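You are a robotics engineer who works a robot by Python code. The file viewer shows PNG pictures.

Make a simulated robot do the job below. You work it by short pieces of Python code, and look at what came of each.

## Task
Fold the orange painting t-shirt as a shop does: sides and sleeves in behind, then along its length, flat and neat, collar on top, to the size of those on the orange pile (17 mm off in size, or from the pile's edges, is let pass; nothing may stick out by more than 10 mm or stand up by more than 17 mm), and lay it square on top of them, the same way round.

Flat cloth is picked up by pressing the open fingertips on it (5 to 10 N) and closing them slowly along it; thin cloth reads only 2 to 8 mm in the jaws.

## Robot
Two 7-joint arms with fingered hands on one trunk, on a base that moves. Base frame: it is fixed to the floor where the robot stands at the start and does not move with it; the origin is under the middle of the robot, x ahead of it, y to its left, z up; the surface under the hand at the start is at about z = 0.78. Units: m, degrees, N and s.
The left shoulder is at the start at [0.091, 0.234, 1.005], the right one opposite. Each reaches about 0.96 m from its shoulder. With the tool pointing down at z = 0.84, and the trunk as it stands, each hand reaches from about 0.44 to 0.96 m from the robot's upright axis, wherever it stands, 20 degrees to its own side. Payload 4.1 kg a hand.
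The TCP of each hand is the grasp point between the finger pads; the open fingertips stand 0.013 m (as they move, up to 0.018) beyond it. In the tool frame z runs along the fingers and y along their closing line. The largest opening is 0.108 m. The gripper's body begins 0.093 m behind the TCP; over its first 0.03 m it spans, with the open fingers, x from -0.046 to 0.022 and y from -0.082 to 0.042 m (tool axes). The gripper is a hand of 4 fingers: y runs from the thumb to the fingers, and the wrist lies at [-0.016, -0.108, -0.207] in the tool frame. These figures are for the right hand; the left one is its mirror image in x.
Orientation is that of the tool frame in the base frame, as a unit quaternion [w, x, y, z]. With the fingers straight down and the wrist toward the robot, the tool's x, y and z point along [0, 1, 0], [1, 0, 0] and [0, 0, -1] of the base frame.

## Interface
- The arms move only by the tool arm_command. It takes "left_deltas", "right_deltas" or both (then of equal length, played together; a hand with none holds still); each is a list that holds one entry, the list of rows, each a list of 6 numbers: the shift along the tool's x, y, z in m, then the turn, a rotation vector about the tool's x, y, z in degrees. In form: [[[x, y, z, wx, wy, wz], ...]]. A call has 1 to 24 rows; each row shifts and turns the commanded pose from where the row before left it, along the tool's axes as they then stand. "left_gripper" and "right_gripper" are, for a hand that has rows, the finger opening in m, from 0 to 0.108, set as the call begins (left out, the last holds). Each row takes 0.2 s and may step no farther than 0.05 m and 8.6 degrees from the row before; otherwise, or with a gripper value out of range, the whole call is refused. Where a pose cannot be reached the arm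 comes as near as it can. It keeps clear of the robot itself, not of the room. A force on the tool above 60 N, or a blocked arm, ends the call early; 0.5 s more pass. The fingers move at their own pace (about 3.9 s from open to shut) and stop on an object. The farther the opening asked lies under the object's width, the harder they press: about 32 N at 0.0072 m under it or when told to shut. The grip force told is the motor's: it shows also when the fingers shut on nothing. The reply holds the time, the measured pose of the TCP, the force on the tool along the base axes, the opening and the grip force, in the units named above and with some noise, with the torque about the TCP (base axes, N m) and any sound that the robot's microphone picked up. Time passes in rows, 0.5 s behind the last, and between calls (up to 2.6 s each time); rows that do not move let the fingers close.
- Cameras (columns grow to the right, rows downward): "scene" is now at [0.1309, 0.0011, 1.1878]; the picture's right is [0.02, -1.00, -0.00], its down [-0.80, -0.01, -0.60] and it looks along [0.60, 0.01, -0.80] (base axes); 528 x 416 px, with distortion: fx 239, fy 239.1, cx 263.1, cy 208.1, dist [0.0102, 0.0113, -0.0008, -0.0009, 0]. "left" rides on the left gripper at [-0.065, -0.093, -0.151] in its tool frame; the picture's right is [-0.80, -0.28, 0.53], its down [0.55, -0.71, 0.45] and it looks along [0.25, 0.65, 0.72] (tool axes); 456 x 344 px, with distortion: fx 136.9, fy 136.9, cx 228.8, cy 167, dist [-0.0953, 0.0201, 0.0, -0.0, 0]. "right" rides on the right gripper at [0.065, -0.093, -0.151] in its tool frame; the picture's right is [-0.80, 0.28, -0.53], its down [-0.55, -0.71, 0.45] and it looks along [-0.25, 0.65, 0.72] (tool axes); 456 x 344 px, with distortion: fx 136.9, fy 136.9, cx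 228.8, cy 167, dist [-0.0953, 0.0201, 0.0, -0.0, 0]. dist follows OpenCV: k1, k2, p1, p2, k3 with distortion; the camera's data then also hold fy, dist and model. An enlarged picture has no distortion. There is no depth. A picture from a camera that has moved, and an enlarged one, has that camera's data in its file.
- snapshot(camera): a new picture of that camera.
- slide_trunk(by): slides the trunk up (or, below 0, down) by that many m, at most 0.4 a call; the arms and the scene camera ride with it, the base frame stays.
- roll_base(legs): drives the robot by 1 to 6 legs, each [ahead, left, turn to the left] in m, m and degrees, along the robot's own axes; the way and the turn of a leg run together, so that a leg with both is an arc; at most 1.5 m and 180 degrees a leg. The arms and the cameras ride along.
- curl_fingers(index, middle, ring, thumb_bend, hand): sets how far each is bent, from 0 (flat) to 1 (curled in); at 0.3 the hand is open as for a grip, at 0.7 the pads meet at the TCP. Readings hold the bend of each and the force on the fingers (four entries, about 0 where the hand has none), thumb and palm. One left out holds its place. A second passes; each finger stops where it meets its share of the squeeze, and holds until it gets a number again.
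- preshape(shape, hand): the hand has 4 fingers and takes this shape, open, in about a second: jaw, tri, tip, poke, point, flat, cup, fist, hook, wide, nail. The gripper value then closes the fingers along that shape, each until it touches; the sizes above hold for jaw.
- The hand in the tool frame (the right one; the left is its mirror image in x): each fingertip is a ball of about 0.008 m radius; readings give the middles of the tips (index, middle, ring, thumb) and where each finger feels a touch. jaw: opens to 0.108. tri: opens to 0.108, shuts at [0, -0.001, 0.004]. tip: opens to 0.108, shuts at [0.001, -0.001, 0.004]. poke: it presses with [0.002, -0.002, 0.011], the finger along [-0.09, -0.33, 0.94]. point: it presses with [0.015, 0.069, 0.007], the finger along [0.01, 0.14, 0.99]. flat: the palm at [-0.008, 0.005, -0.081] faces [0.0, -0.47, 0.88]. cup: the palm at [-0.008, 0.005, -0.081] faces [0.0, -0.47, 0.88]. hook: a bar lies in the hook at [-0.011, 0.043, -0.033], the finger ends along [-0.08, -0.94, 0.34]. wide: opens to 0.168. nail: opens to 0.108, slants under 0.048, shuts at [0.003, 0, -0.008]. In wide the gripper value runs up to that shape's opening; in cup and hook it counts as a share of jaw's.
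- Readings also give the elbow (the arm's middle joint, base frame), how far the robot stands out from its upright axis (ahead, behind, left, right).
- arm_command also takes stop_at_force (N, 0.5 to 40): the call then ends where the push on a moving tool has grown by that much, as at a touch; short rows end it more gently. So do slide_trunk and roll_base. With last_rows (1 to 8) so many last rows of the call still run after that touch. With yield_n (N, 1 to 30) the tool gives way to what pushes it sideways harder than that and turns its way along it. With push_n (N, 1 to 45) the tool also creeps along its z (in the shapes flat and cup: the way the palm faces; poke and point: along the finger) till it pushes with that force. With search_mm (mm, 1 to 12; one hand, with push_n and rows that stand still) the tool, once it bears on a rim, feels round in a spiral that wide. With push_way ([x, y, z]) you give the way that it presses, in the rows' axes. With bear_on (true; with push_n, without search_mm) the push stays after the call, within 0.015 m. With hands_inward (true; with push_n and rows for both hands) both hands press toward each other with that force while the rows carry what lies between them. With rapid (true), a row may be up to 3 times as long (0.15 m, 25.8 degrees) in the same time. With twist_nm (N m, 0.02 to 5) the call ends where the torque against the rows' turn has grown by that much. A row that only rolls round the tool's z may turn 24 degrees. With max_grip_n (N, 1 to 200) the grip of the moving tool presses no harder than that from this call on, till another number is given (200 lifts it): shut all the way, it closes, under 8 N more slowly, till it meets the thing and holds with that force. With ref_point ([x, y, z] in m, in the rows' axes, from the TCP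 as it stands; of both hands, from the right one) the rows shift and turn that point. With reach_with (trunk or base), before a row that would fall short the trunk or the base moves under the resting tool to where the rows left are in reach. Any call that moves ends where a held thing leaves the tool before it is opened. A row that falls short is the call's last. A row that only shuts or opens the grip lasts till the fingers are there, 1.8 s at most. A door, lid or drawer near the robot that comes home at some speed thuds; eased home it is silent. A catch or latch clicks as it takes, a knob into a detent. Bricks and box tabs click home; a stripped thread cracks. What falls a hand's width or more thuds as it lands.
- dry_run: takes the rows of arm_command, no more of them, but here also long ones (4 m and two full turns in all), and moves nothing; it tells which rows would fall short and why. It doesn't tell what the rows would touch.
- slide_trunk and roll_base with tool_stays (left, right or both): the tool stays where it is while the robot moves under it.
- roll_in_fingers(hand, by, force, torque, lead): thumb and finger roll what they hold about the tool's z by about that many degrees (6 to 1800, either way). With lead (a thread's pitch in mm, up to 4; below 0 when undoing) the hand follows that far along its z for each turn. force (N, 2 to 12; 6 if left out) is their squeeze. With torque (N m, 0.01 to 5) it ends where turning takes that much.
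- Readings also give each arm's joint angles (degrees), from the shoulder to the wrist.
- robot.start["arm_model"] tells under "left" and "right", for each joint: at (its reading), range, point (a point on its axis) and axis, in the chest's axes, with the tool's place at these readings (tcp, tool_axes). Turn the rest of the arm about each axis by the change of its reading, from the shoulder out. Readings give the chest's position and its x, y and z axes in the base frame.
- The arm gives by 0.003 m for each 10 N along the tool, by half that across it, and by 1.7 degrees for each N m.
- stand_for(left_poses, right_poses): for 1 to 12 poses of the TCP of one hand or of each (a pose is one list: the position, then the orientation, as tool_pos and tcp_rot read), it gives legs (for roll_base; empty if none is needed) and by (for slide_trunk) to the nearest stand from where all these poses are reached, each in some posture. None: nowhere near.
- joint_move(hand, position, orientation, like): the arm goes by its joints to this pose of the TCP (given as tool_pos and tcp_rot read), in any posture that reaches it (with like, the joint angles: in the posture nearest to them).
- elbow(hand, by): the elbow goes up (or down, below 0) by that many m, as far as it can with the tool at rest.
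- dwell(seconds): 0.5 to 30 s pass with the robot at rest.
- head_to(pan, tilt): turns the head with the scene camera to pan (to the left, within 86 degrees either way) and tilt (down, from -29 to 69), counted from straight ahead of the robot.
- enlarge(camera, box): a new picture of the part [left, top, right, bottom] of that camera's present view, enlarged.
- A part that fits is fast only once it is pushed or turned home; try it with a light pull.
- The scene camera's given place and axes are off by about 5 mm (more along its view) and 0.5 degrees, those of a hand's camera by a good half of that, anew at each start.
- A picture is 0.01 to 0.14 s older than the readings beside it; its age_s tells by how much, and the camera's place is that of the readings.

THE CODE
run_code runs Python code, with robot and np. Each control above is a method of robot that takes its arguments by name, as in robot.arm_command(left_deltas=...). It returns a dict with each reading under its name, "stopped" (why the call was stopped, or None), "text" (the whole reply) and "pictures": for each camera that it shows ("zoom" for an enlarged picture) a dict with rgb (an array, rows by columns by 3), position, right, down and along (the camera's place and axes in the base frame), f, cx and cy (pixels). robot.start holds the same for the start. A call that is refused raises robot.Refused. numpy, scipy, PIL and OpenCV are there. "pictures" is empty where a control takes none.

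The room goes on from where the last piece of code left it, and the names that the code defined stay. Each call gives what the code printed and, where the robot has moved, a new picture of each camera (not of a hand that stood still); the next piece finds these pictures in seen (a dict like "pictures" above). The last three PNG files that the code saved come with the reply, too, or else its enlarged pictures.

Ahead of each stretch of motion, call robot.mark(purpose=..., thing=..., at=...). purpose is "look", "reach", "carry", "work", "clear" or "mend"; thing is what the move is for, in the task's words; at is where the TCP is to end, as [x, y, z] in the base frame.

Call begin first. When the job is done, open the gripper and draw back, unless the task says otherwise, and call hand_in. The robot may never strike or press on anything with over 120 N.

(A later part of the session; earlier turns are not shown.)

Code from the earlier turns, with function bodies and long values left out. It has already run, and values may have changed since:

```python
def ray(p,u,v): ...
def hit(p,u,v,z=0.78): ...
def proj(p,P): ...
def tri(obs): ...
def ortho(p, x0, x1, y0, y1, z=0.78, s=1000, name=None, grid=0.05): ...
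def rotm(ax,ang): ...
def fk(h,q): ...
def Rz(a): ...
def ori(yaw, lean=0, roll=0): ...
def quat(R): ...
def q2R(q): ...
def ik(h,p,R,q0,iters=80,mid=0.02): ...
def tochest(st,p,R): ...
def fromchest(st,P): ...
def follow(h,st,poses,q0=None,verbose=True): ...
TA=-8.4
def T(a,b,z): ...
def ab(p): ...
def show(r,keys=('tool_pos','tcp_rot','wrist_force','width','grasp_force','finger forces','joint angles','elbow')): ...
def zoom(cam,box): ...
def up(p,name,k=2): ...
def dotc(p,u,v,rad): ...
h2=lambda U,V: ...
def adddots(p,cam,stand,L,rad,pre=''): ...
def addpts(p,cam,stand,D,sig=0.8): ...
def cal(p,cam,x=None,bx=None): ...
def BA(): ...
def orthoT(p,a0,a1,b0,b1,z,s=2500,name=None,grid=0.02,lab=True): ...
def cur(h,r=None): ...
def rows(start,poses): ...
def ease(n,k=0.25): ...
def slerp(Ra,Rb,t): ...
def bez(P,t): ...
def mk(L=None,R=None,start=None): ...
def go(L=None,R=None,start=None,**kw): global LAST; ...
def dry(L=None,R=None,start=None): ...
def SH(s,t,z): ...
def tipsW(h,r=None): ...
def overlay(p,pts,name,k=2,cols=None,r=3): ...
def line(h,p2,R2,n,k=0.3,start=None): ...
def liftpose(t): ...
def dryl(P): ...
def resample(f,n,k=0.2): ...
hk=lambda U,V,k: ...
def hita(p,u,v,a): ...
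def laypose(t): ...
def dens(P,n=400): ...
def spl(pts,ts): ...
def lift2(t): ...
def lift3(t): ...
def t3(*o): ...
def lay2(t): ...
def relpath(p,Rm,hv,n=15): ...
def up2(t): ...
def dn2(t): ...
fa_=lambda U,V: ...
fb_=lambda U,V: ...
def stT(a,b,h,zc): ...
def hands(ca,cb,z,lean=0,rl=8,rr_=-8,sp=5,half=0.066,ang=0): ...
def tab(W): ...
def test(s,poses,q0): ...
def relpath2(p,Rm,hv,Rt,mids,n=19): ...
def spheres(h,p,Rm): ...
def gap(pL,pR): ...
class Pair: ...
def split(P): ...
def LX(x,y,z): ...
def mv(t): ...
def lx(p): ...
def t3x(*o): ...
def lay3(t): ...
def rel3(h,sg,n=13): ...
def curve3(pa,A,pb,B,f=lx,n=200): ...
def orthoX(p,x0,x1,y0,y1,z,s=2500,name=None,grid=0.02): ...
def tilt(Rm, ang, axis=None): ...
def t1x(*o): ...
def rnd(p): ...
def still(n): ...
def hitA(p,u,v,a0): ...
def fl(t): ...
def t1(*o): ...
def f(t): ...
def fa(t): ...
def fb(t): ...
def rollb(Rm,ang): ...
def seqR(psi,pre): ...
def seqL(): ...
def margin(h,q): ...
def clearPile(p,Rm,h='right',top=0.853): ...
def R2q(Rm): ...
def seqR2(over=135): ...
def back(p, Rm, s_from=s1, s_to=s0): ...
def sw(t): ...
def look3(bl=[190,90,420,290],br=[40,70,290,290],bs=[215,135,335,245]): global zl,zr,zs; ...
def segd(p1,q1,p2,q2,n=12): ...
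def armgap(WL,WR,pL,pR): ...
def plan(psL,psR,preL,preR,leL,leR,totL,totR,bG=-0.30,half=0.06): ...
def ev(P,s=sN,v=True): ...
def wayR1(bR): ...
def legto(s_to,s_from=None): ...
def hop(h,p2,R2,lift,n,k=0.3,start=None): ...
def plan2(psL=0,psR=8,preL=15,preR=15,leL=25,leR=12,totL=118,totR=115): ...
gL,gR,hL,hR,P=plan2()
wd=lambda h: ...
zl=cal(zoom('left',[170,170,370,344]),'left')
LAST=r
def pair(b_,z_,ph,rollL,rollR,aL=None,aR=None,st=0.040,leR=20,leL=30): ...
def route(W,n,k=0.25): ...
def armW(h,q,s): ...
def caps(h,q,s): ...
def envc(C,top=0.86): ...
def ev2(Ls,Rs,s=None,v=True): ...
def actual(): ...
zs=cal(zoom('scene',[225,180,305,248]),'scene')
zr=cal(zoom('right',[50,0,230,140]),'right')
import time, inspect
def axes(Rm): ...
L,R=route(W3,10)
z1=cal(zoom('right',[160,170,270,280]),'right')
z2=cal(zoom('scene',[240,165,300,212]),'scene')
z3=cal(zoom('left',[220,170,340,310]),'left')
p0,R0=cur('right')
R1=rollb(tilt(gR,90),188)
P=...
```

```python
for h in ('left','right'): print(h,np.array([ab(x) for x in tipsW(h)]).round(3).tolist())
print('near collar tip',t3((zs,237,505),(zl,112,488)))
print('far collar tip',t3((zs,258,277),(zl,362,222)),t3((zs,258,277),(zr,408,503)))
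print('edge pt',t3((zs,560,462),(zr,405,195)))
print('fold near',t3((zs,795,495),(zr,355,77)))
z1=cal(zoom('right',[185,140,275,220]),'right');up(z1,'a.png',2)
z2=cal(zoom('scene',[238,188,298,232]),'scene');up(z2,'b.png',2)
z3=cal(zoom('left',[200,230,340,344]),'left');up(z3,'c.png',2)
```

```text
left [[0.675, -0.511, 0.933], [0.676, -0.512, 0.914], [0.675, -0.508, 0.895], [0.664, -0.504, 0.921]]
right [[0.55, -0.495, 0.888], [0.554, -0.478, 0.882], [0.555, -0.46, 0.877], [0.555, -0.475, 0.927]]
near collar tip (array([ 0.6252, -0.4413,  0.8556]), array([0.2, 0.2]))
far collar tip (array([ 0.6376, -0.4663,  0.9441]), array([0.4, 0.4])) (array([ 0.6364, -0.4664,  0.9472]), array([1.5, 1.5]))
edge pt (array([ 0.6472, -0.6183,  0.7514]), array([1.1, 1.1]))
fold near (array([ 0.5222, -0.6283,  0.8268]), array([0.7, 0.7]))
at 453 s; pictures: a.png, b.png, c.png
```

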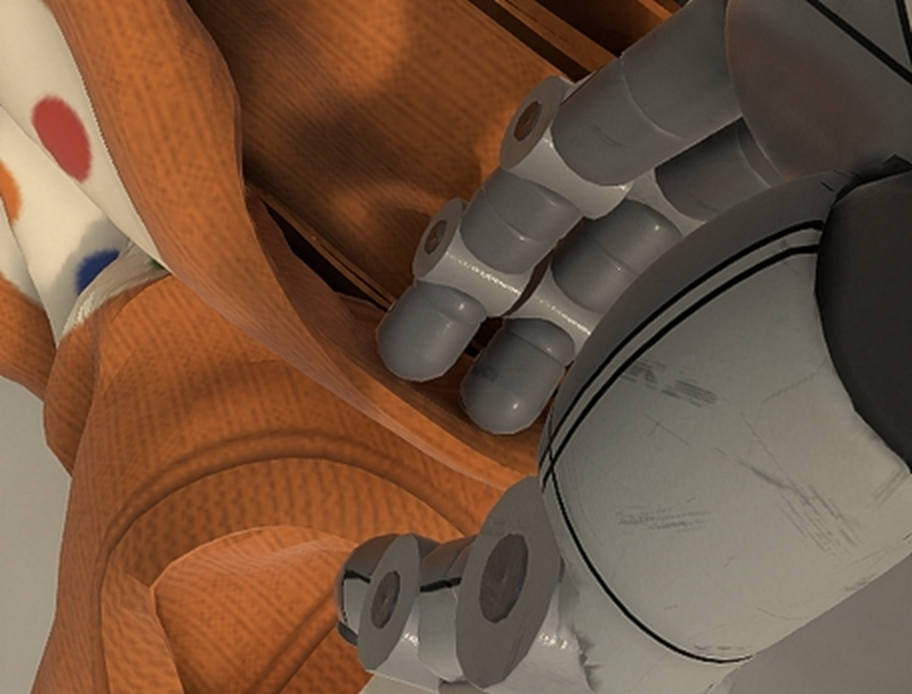

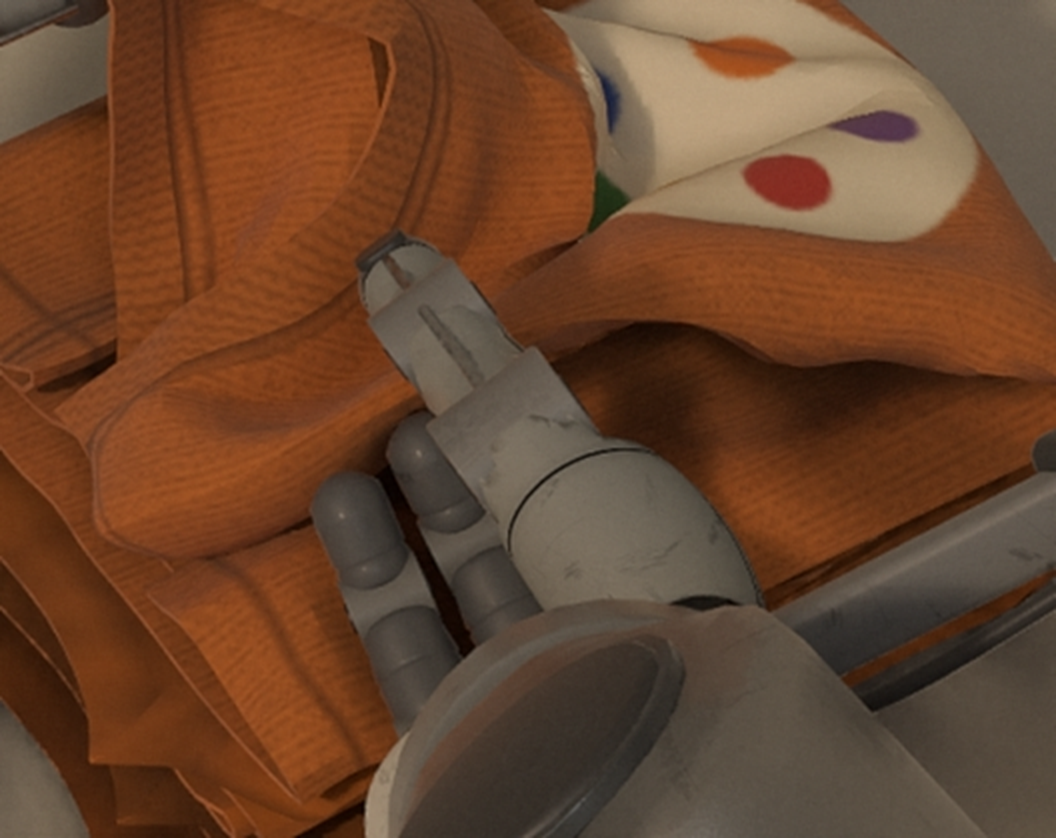

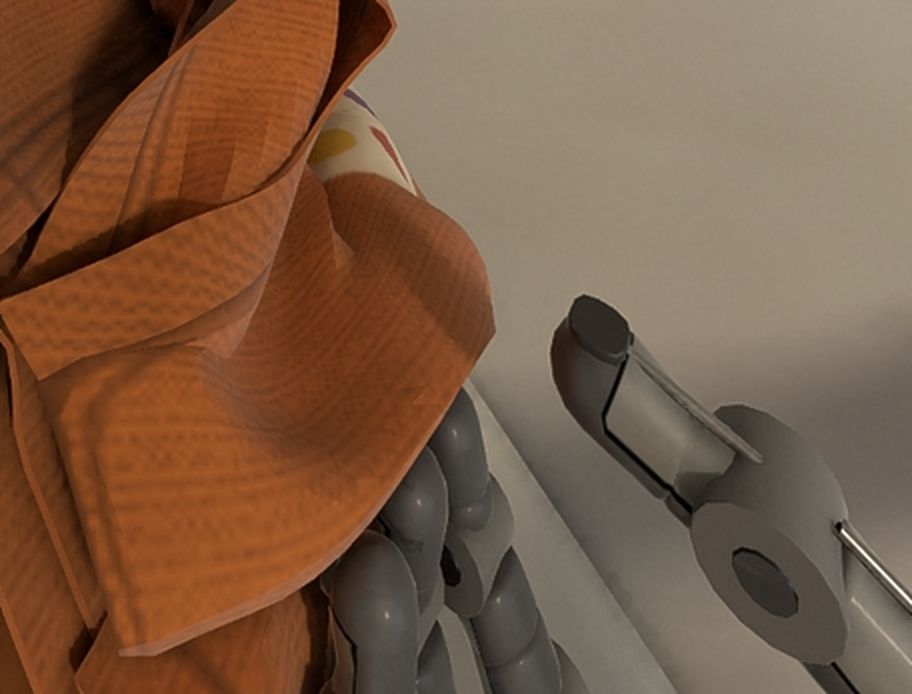

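```python
def curve3(pa,A,pb,B,n=200):
    B=np.array(B,float);s=np.r_[0,np.cumsum(np.linalg.norm(np.diff(B,axis=0),axis=1))];t=np.linspace(0,s[-1],n)
    Bs=np.c_[np.interp(t,s,B[:,0]),np.interp(t,s,B[:,1])]
    for a_ in A:
        res=[t3((pa,*a_),(pb,*b_)) for b_ in Bs];i=int(np.argmin([x[1].max() for x in res]))
        print(a_,Bs[i].round(0),res[i][0].round(4),res[i][1])
eL=[(122,655),(200,628),(270,597),(330,565),(380,510),(430,440),(470,380),(495,330)]
eR=[(545,495),(480,478),(420,450),(350,410),(280,355),(220,310),(170,270)]
eS=[(105,530),(150,510),(230,470),(320,425),(400,380),(500,325),(560,300)]
print('L-R');curve3(z3,eL,z1,eR)
print('L-S');curve3(z3,eL,z2,eS)
print('corner',t3((z3,122,655),(z2,165,557)),t3((z3,122,655),(z2,105,530)),t3((z3,45,380),(z2,92,450)))
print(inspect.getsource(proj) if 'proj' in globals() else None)
```

```text
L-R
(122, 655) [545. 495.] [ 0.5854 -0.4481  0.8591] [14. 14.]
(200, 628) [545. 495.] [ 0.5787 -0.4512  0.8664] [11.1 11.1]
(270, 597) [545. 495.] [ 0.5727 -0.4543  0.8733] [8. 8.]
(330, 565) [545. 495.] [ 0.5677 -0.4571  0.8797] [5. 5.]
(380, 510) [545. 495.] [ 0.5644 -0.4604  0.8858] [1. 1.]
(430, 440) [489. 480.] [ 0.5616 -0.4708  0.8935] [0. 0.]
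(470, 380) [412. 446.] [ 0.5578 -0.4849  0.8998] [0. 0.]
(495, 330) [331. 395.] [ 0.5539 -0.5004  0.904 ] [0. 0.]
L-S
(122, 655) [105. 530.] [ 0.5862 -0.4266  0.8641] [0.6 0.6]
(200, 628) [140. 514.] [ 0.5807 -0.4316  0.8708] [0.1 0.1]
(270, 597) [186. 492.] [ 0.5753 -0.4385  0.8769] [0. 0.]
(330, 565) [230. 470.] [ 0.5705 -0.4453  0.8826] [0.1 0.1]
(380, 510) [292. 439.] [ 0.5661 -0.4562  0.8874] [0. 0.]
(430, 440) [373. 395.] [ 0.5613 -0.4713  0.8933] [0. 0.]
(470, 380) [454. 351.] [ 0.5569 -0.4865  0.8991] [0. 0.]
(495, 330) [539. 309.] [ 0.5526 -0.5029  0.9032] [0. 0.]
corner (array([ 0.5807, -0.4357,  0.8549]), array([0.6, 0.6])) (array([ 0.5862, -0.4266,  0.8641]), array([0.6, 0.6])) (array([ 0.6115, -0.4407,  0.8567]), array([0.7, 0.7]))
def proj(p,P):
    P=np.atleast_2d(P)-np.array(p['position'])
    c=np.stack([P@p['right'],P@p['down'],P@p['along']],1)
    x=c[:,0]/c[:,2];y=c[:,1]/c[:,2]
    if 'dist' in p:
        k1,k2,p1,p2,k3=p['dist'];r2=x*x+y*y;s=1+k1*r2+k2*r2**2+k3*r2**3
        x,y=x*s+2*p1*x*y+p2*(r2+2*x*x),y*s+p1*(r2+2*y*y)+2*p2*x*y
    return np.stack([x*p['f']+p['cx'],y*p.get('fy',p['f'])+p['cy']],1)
at 453 s; pictures: none, as the robot has not moved
```

```python
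def frameT(z,xh):
    z=np.array(z,float);z/=np.linalg.norm(z);x=np.array(xh,float);x-=z*(x@z);x/=np.linalg.norm(x);y=np.cross(z,x)
    return Rz(TA)@np.c_[x,y,z]
def sideR(pitch,yaw=-15,rl=5):
    c,s=np.cos(np.radians(pitch)),np.sin(np.radians(pitch));cy,sy=np.cos(np.radians(yaw)),np.sin(np.radians(yaw))
    return frameT([c*cy,c*sy,-s],[sy,-cy,np.tan(np.radians(rl))])
R2=sideR(24);print(axes(R2),axes(cur('right')[1]))
tl=np.array(LAST['right_fingertips']);print(tl)
p2=T(0.568,-0.468,0.872)-R2@tl[1]
print(ab(p2),np.array([ab(p2+R2@t) for t in tl]).round(3))
p0,R0=cur('right');m0=p0+R0@tl[1]
P=[]
for t in ease(6,0.3):
    Rm=slerp(R0,R2,t);m=bez([m0,T(0.553,-0.472,0.873),T(0.568,-0.468,0.872)],t);P.append((m-Rm@tl[1],Rm))
ev2([cur('left')]*len(P),P);dry(None,P)
```

```text
[[-0.23, -0.97, 0.07], [-0.41, 0.03, -0.91], [0.88, -0.24, -0.41]] [[-0.26, -0.93, 0.27], [-0.09, -0.25, -0.96], [0.96, -0.27, -0.02]]
[[ 0.0092  0.0208  0.0041]
 [-0.0094  0.022   0.0036]
 [-0.0278  0.0218 -0.0006]
 [-0.001  -0.023   0.0032]]
[ 0.5718 -0.4769  0.8942] [[ 0.565 -0.486  0.874]
 [ 0.568 -0.468  0.872]
 [ 0.569 -0.449  0.873]
 [ 0.584 -0.477  0.914]]
l [ 0.672 -0.504  0.922] e0.000 m52 arm tb 0.059 pl 0.057 wl 0.108 hand 0.015 | r [ 0.55  -0.48   0.904] e0.000 m36 arm tb 0.127 pl 0.125 wl 0.086 hand 0.060 | gap 0.068
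l [ 0.672 -0.504  0.922] e0.000 m54 arm tb 0.061 pl 0.057 wl 0.108 hand 0.015 | r [ 0.553 -0.479  0.901] e0.000 m35 arm tb 0.145 pl 0.128 wl 0.084 hand 0.063 | gap 0.066
l [ 0.672 -0.504  0.922] e0.000 m54 arm tb 0.061 pl 0.057 wl 0.108 hand 0.015 | r [ 0.557 -0.478  0.898] e0.000 m35 arm tb 0.167 pl 0.131 wl 0.081 hand 0.065 | gap 0.062
l [ 0.672 -0.504  0.922] e0.000 m55 arm tb 0.061 pl 0.057 wl 0.108 hand 0.015 | r [ 0.563 -0.477  0.896] e0.000 m36 arm tb 0.189 pl 0.134 wl 0.081 hand 0.068 | gap 0.056
l [ 0.672 -0.504  0.922] e0.000 m55 arm tb 0.061 pl 0.057 wl 0.108 hand 0.015 | r [ 0.569 -0.477  0.895] e0.000 m37 arm tb 0.207 pl 0.137 wl 0.083 hand 0.071 | gap 0.050
l [ 0.672 -0.504  0.922] e0.000 m55 arm tb 0.061 pl 0.057 wl 0.108 hand 0.015 | r [ 0.572 -0.477  0.894] e0.000 m38 arm tb 0.211 pl 0.139 wl 0.084 hand 0.073 | gap 0.048
every row is in reach
right fingertips at the last pose, as now bent (base frame): [[0.487, -0.563, 0.874], [0.494, -0.546, 0.872], [0.497, -0.527, 0.872], [0.507, -0.557, 0.913]]
at 453 s; pictures: scene
```

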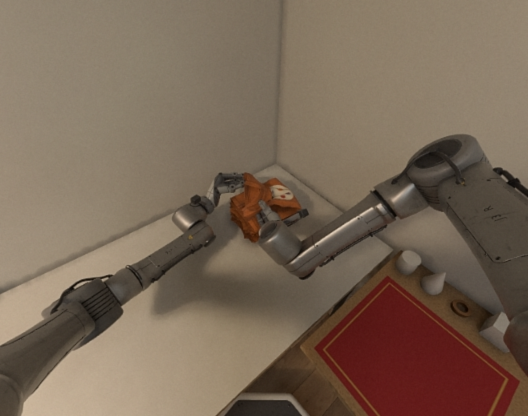

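```python
P=[]
for t in ease(6,0.3):
    Rm=slerp(R0,R2,t);m=bez([m0,T(0.553,-0.469,0.871),T(0.570,-0.463,0.870)],t);P.append((m-Rm@tl[1],Rm))
robot.mark(purpose="reach",thing="orange painting t-shirt",at=[float(x) for x in P[-1][0]])
r=go(None,P)
print(np.array([ab(x) for x in tipsW('right')]).round(3).tolist())
z1=cal(zoom('right',[175,130,285,230]),'right');up(z1,'a.png',2)
z2=cal(zoom('scene',[230,175,310,240]),'scene');up(z2,'b.png',2)
z3=cal(zoom('left',[200,230,340,344]),'left');up(z3,'c.png',2)
```

```text
t 454.7 stopped None base [0.014, -0.0807, -46.2] chest [0.018, -0.0825, 1.2405]
left {'tool_pos': [0.5912, -0.5969, 0.9219], 'tcp_rot': [0.383, 0.641, 0.278, -0.605], 'wrist_force': [-2.0, -2.4, 1.5], 'width': 0.0, 'grasp_force': 11.5, 'finger forces': [0.1, 0.0, 0.0, 0.0, 0.0, 0.1], 'joint angles': [33.8, 24.5, -45.3, 66.4, 22.8, 20.1, 102.4], 'elbow': [0.486, -0.06, 0.96]}
right {'tool_pos': [0.4981, -0.5501, 0.8924], 'tcp_rot': [0.283, -0.488, 0.681, -0.467], 'wrist_force': [-4.6, 2.8, 2.2], 'width': 0.0281, 'grasp_force': 0.0, 'finger forces': [0.0, 0.0, 0.1, 0.0, 0.0, 0.0], 'joint angles': [87.8, 30.6, -112.1, 105.8, 41.7, -51.7, -86.6], 'elbow': [0.123, -0.625, 1.254]}
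  >> right joints allow a turn about the tool's z of: [180.0, -140.0]
right off mm [-0.6  0.5  0.2] deg [ 0.1 -0.2  0.2]
[[0.566, -0.481, 0.872], [0.57, -0.462, 0.871], [0.57, -0.444, 0.871], [0.586, -0.472, 0.912]]
at 455 s; pictures: scene, right, a.png, b.png, c.png
```

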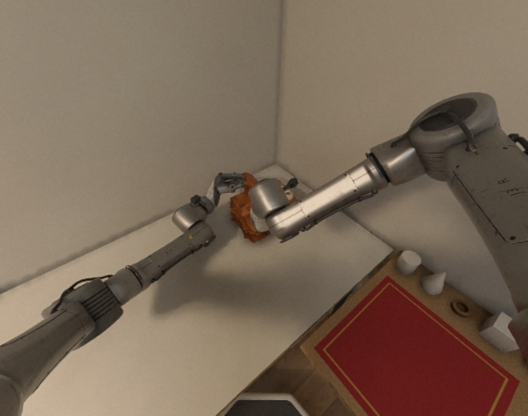

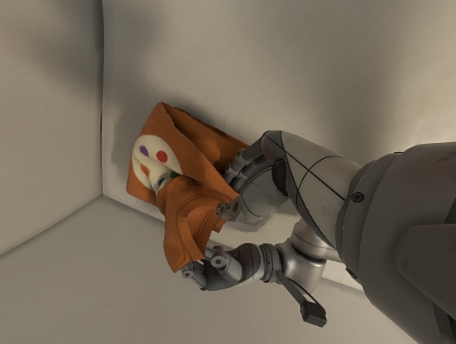

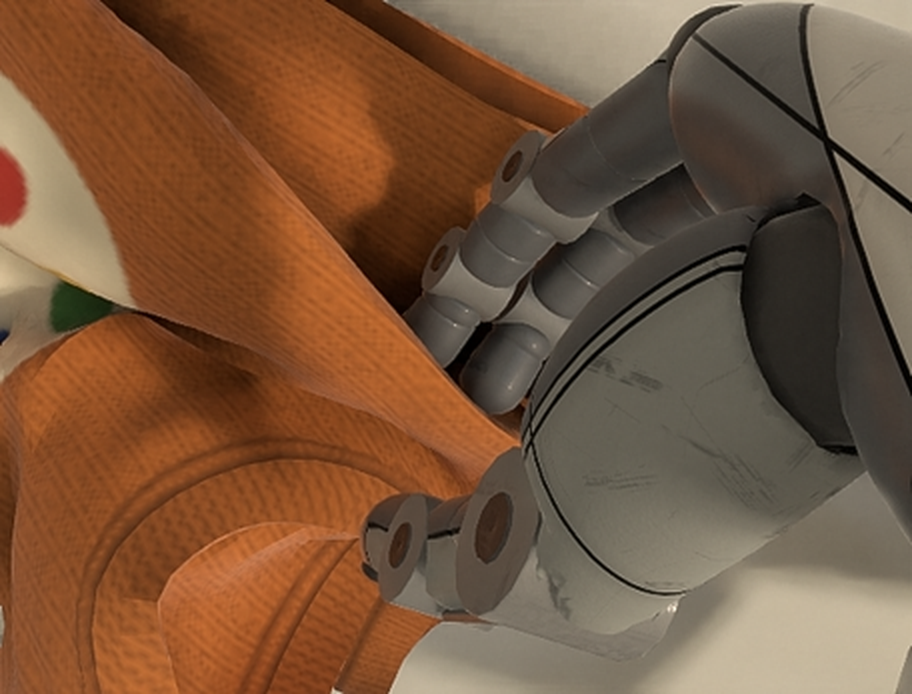

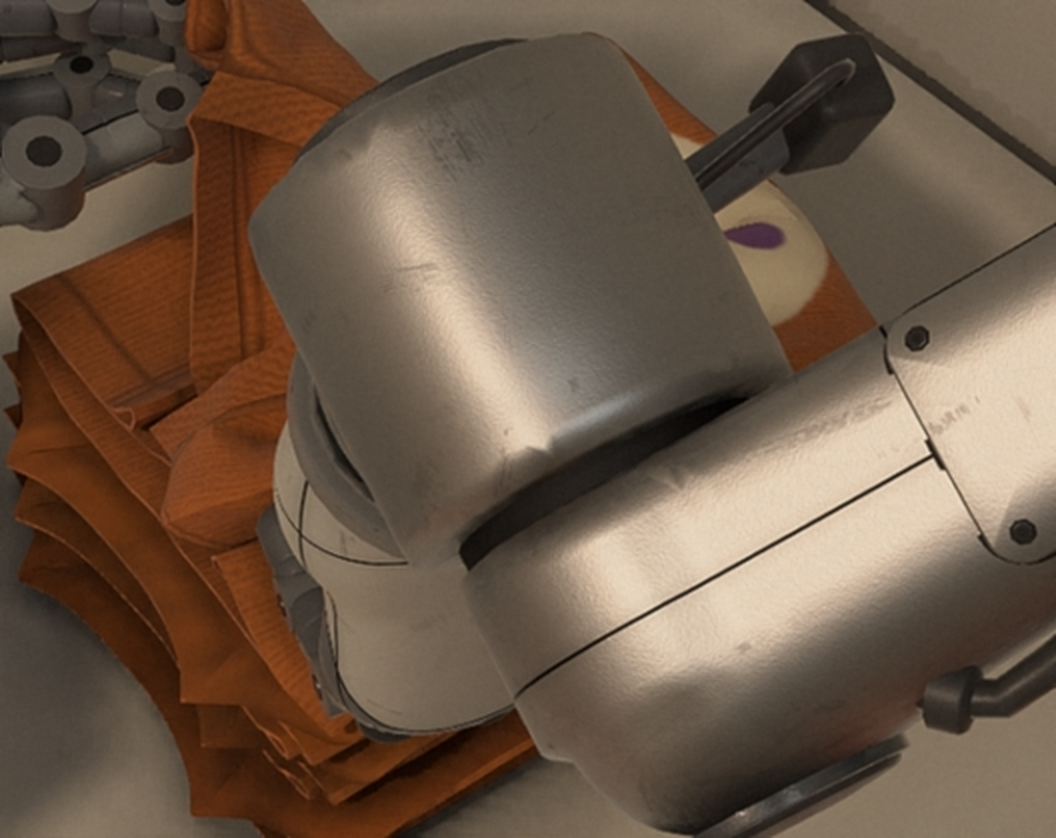

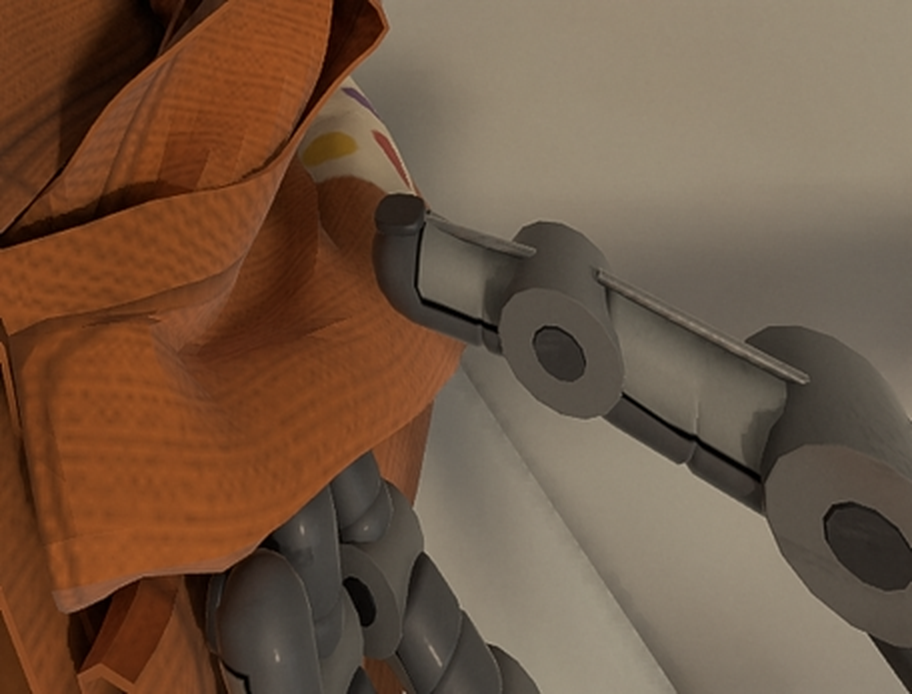

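```python
R3=sideR(47)
p0,R0=cur('right');m0=p0+R0@tl[1]
P=[]
for t in ease(5,0.3):
    Rm=slerp(R0,R3,t);m=m0+(T(0.572,-0.463,0.868)-m0)*t;P.append((m-Rm@tl[1],Rm))
ev2([cur('left')]*len(P),P);rr=robot.dry_run(**mk(None,P));print(rr['text'])
if 'every row is in reach' in rr['text']:
    robot.mark(purpose="reach",thing="orange painting t-shirt",at=[float(x) for x in P[-1][0]])
    r=go(None,P);actual()
    print(np.array([ab(x) for x in tipsW('right')]).round(3).tolist())
    z1=cal(zoom('right',[175,130,285,230]),'right');up(z1,'a.png',2)
    z3=cal(zoom('left',[180,220,340,344]),'left');up(z3,'c.png',2)
```

```text
l [ 0.672 -0.504  0.922] e0.000 m52 arm tb 0.059 pl 0.057 wl 0.109 hand 0.015 | r [ 0.574 -0.472  0.892] e0.000 m39 arm tb 0.212 pl 0.139 wl 0.088 hand 0.072 | gap 0.047
l [ 0.672 -0.504  0.922] e0.000 m54 arm tb 0.061 pl 0.057 wl 0.109 hand 0.015 | r [ 0.577 -0.473  0.89 ] e0.000 m42 arm tb 0.223 pl 0.145 wl 0.095 hand 0.079 | gap 0.044
l [ 0.672 -0.504  0.922] e0.000 m54 arm tb 0.061 pl 0.057 wl 0.109 hand 0.015 | r [ 0.58  -0.473  0.889] e0.000 m46 arm tb 0.231 pl 0.151 wl 0.105 hand 0.085 | gap 0.040
l [ 0.672 -0.504  0.922] e0.000 m55 arm tb 0.061 pl 0.057 wl 0.109 hand 0.015 | r [ 0.583 -0.474  0.887] e0.000 m45 arm tb 0.237 pl 0.157 wl 0.116 hand 0.090 | gap 0.037
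l [ 0.672 -0.504  0.922] e0.000 m55 arm tb 0.061 pl 0.057 wl 0.109 hand 0.015 | r [ 0.583 -0.474  0.886] e0.000 m43 arm tb 0.239 pl 0.159 wl 0.121 hand 0.091 | gap 0.036
every row is in reach
right fingertips at the last pose, as now bent (base frame): [[0.492, -0.56, 0.869], [0.499, -0.542, 0.868], [0.503, -0.524, 0.87], [0.525, -0.56, 0.899]]
t 456.2 stopped None base [0.014, -0.0807, -46.2] chest [0.0185, -0.0824, 1.2389]
left {'tool_pos': [0.5915, -0.5967, 0.9218], 'tcp_rot': [0.383, 0.64, 0.278, -0.605], 'wrist_force': [-2.6, -1.9, 2.4], 'width': 0.0, 'grasp_force': 11.5, 'finger forces': [0.0, 0.0, 0.0, 0.1, 0.1, 0.0], 'joint angles': [33.7, 24.6, -45.2, 66.8, 22.8, 19.8, 102.5], 'elbow': [0.486, -0.059, 0.958]}
right {'tool_pos': [0.5082, -0.5551, 0.8864], 'tcp_rot': [0.191, -0.533, 0.763, -0.312], 'wrist_force': [-6.0, 2.8, 1.4], 'width': 0.0281, 'grasp_force': 0.1, 'finger forces': [0.0, 0.0, 0.1, 0.1, 0.0, 0.1], 'joint angles': [96.1, 23.3, -109.3, 90.1, 91.3, -53.2, -120.0], 'elbow': [0.173, -0.583, 1.295]}
  >> right joints allow a turn about the tool's z of: [170.0, -140.0]
right off mm [ 0.3 -0.5  0.4] deg [ 0.   0.1 -0.2]
left table 0.037 pile 0.055 wall 0.108 tcp [ 0.6723 -0.5039  0.9218]
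right table 0.242 pile 0.162 wall 0.150 tcp [ 0.5838 -0.4749  0.8864]
[[0.57, -0.482, 0.87], [0.573, -0.463, 0.869], [0.574, -0.445, 0.871], [0.603, -0.478, 0.9]]
at 456 s; pictures: scene, right, a.png, c.png
```

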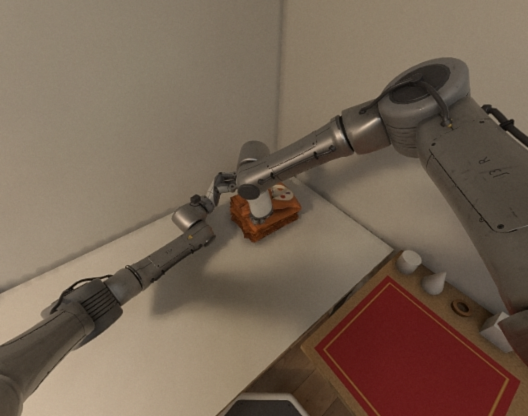

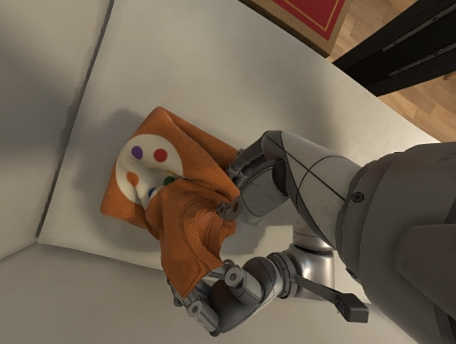

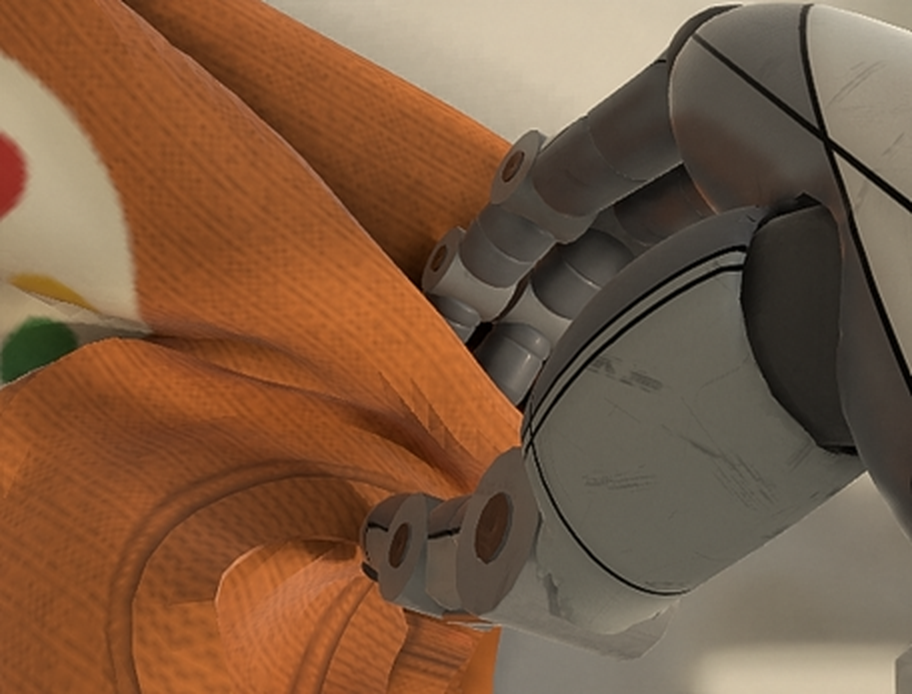

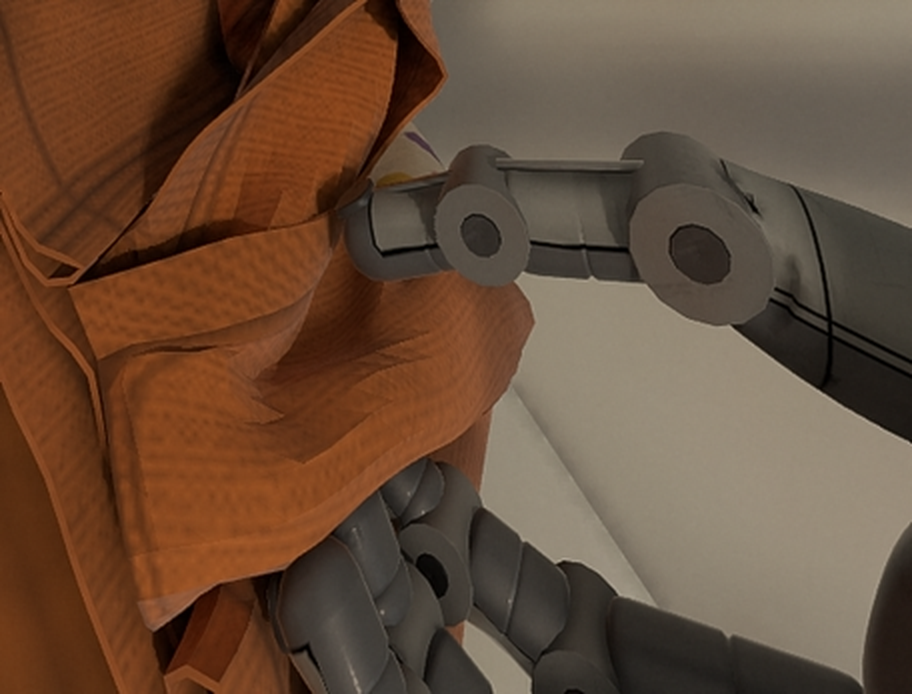

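```python
p0,R0=cur('right')
P=[(p0+R0[:,1]*0.010*t,R0) for t in (0.3,0.6,0.85,1,1,1,1)]
robot.mark(purpose="reach",thing="orange painting t-shirt",at=[float(x) for x in P[-1][0]])
r=go(None,P,right_gripper=0.0,max_grip_n=11);actual()
print(np.array([ab(x) for x in tipsW('right')]).round(3).tolist())
z1=cal(zoom('right',[175,130,285,230]),'right');up(z1,'a.png',2)
z3=cal(zoom('left',[180,220,340,344]),'left');up(z3,'c.png',2)
```

```text
t 458.1 stopped None base [0.014, -0.0807, -46.2] chest [0.0185, -0.0823, 1.2389]
left {'tool_pos': [0.5916, -0.5967, 0.9218], 'tcp_rot': [0.383, 0.64, 0.278, -0.605], 'wrist_force': [-3.7, -2.4, 2.7], 'width': 0.0, 'grasp_force': 11.1, 'finger forces': [0.0, 0.0, 0.1, 0.0, 0.1, 0.1], 'joint angles': [33.7, 24.6, -45.2, 66.7, 22.8, 19.9, 102.5], 'elbow': [0.486, -0.059, 0.959]}
right {'tool_pos': [0.5012, -0.5527, 0.8795], 'tcp_rot': [0.19, -0.533, 0.763, -0.312], 'wrist_force': [-5.8, 4.1, 1.8], 'width': 0.0, 'grasp_force': 11.0, 'finger forces': [0.0, 0.0, 0.1, 0.0, 0.0, 0.1], 'joint angles': [95.7, 23.7, -110.0, 91.6, 89.7, -52.6, -118.3], 'elbow': [0.171, -0.586, 1.292]}
  >> right joints allow a turn about the tool's z of: [180.0, -140.0]
right off mm [-0.1  0.  -0.1] deg [-0.1  0.1 -0. ]
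left table 0.037 pile 0.055 wall 0.107 tcp [ 0.6724 -0.5039  0.9218]
right table 0.235 pile 0.155 wall 0.147 tcp [ 0.5766 -0.4736  0.8795]
[[0.576, -0.484, 0.874], [0.579, -0.465, 0.872], [0.583, -0.447, 0.877], [0.588, -0.475, 0.885]]
at 459 s; pictures: scene, right, a.png, c.png
```

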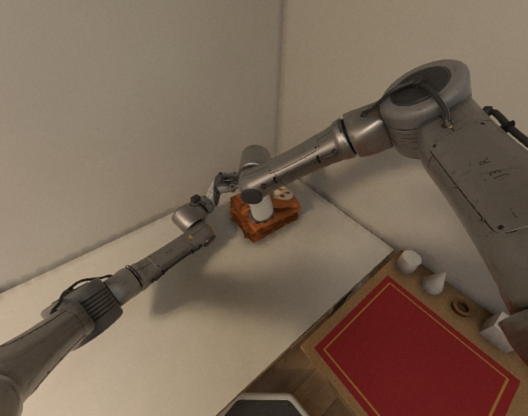

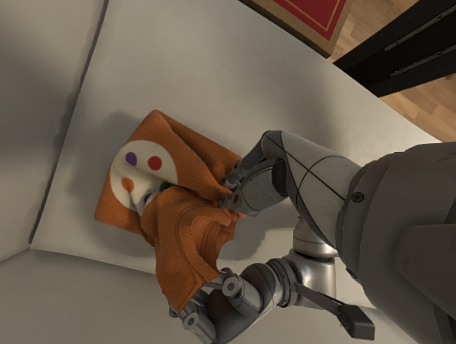

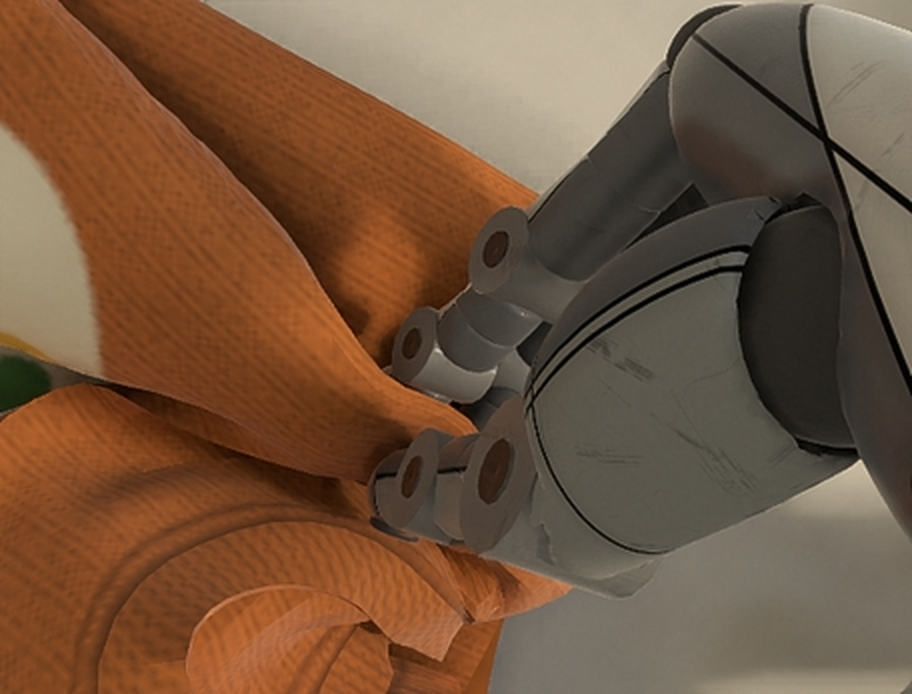

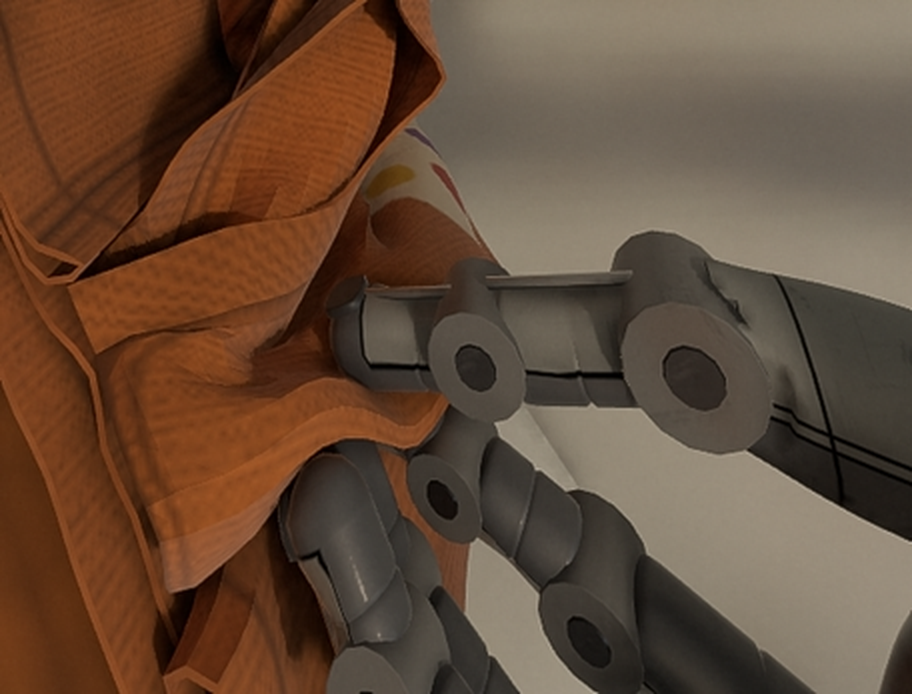

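```python
p0,R0=cur('right');pl0,Rl0=cur('left')
R4=sideR(15,-4,3);n=10
PR=[(bez([p0,T(0.570,-0.476,0.897),T(0.545,-0.477,0.902),T(0.530,-0.477,0.900)],t),slerp(R0,R4,t)) for t in ease(n,0.3)]
PL=[(pl0+(T(0.675,-0.493,0.920)-pl0)*t,Rl0) for t in ease(n,0.3)]
ev2(PL,PR);rr=robot.dry_run(**mk(PL,PR));print(rr['text'])
if 'every row is in reach' in rr['text']:
    robot.mark(purpose="work",thing="orange painting t-shirt",at=[float(x) for x in PR[-1][0]])
    r=go(PL,PR);actual()
    look3(bl=[150,150,370,340],br=[90,80,310,300],bs=[220,165,320,245])
```

```text
l [ 0.672 -0.504  0.922] e0.000 m52 arm tb 0.059 pl 0.057 wl 0.108 hand 0.015 | r [ 0.576 -0.474  0.881] e0.000 m45 arm tb 0.233 pl 0.153 wl 0.116 hand 0.086 | gap 0.044
l [ 0.673 -0.503  0.922] e0.000 m54 arm tb 0.061 pl 0.058 wl 0.108 hand 0.015 | r [ 0.574 -0.474  0.884] e0.000 m46 arm tb 0.234 pl 0.154 wl 0.109 hand 0.087 | gap 0.045
l [ 0.673 -0.502  0.921] e0.000 m55 arm tb 0.060 pl 0.059 wl 0.108 hand 0.015 | r [ 0.57  -0.475  0.889] e0.000 m45 arm tb 0.234 pl 0.155 wl 0.098 hand 0.088 | gap 0.049
l [ 0.673 -0.5    0.921] e0.000 m55 arm tb 0.060 pl 0.060 wl 0.107 hand 0.016 | r [ 0.564 -0.476  0.894] e0.000 m40 arm tb 0.232 pl 0.155 wl 0.085 hand 0.088 | gap 0.055
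l [ 0.674 -0.498  0.921] e0.000 m55 arm tb 0.060 pl 0.062 wl 0.107 hand 0.017 | r [ 0.556 -0.476  0.897] e0.000 m36 arm tb 0.228 pl 0.156 wl 0.074 hand 0.088 | gap 0.063
l [ 0.674 -0.497  0.921] e0.000 m55 arm tb 0.060 pl 0.063 wl 0.107 hand 0.017 | r [ 0.549 -0.477  0.899] e0.000 m33 arm tb 0.222 pl 0.157 wl 0.064 hand 0.088 | gap 0.071
l [ 0.674 -0.495  0.92 ] e0.000 m56 arm tb 0.059 pl 0.064 wl 0.106 hand 0.018 | r [ 0.541 -0.477  0.9  ] e0.000 m31 arm tb 0.212 pl 0.158 wl 0.056 hand 0.088 | gap 0.079
l [ 0.675 -0.494  0.92 ] e0.000 m56 arm tb 0.059 pl 0.066 wl 0.106 hand 0.019 | r [ 0.535 -0.477  0.9  ] e0.000 m29 arm tb 0.197 pl 0.158 wl 0.051 hand 0.089 | gap 0.086
l [ 0.675 -0.493  0.92 ] e0.000 m56 arm tb 0.059 pl 0.066 wl 0.106 hand 0.019 | r [ 0.531 -0.477  0.9  ] e0.000 m29 arm tb 0.187 pl 0.158 wl 0.049 hand 0.089 | gap 0.090
l [ 0.675 -0.493  0.92 ] e0.000 m56 arm tb 0.059 pl 0.067 wl 0.106 hand 0.019 | r [ 0.53  -0.477  0.9  ] e0.000 m29 arm tb 0.184 pl 0.159 wl 0.048 hand 0.089 | gap 0.091
every row is in reach
left fingertips at the last pose, as now bent (base frame): [[0.597, -0.594, 0.931], [0.598, -0.595, 0.911], [0.598, -0.591, 0.893], [0.587, -0.586, 0.92]]
right fingertips at the last pose, as now bent (base frame): [[0.456, -0.56, 0.896], [0.46, -0.541, 0.893], [0.46, -0.523, 0.898], [0.461, -0.55, 0.911]]
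t 461.2 stopped None base [0.014, -0.0807, -46.2] chest [0.0176, -0.0826, 1.2395]
left {'tool_pos': [0.595, -0.5865, 0.9202], 'tcp_rot': [0.383, 0.641, 0.278, -0.605], 'wrist_force': [-2.5, -4.6, 0.7], 'width': 0.0, 'grasp_force': 11.2, 'finger forces': [0.0, 0.1, 0.0, 0.0, 0.0, 0.0], 'joint angles': [32.9, 25.7, -45.3, 67.6, 22.8, 20.3, 102.8], 'elbow': [0.489, -0.05, 0.959]}
right {'tool_pos': [0.4543, -0.5499, 0.8999], 'tcp_rot': [0.371, -0.511, 0.605, -0.485], 'wrist_force': [-4.3, 1.9, 1.0], 'width': 0.0, 'grasp_force': 10.5, 'finger forces': [0.0, 0.1, 0.0, 0.1, 0.0, 0.0], 'joint angles': [80.2, 41.4, -112.3, 114.2, 17.9, -47.4, -85.8], 'elbow': [0.048, -0.663, 1.226]}
  >> left joints allow a turn about the tool's z of: [40.0, -60.0]
  >> right joints allow a turn about the tool's z of: [310.0, -150.0]
left off mm [-0.7 -0.2  0.2] deg [ 0.  -0.1 -0. ]
right off mm [-0.3 -0.6 -0.1] deg [ 0.1 -0.3 -0. ]
left table 0.035 pile 0.064 wall 0.106 tcp [ 0.6743 -0.4933  0.9202]
right table 0.183 pile 0.159 wall 0.052 tcp [ 0.5298 -0.4776  0.8999]
at 462 s; pictures: scene, right, left, zl.png, zr.png, zs.png
```

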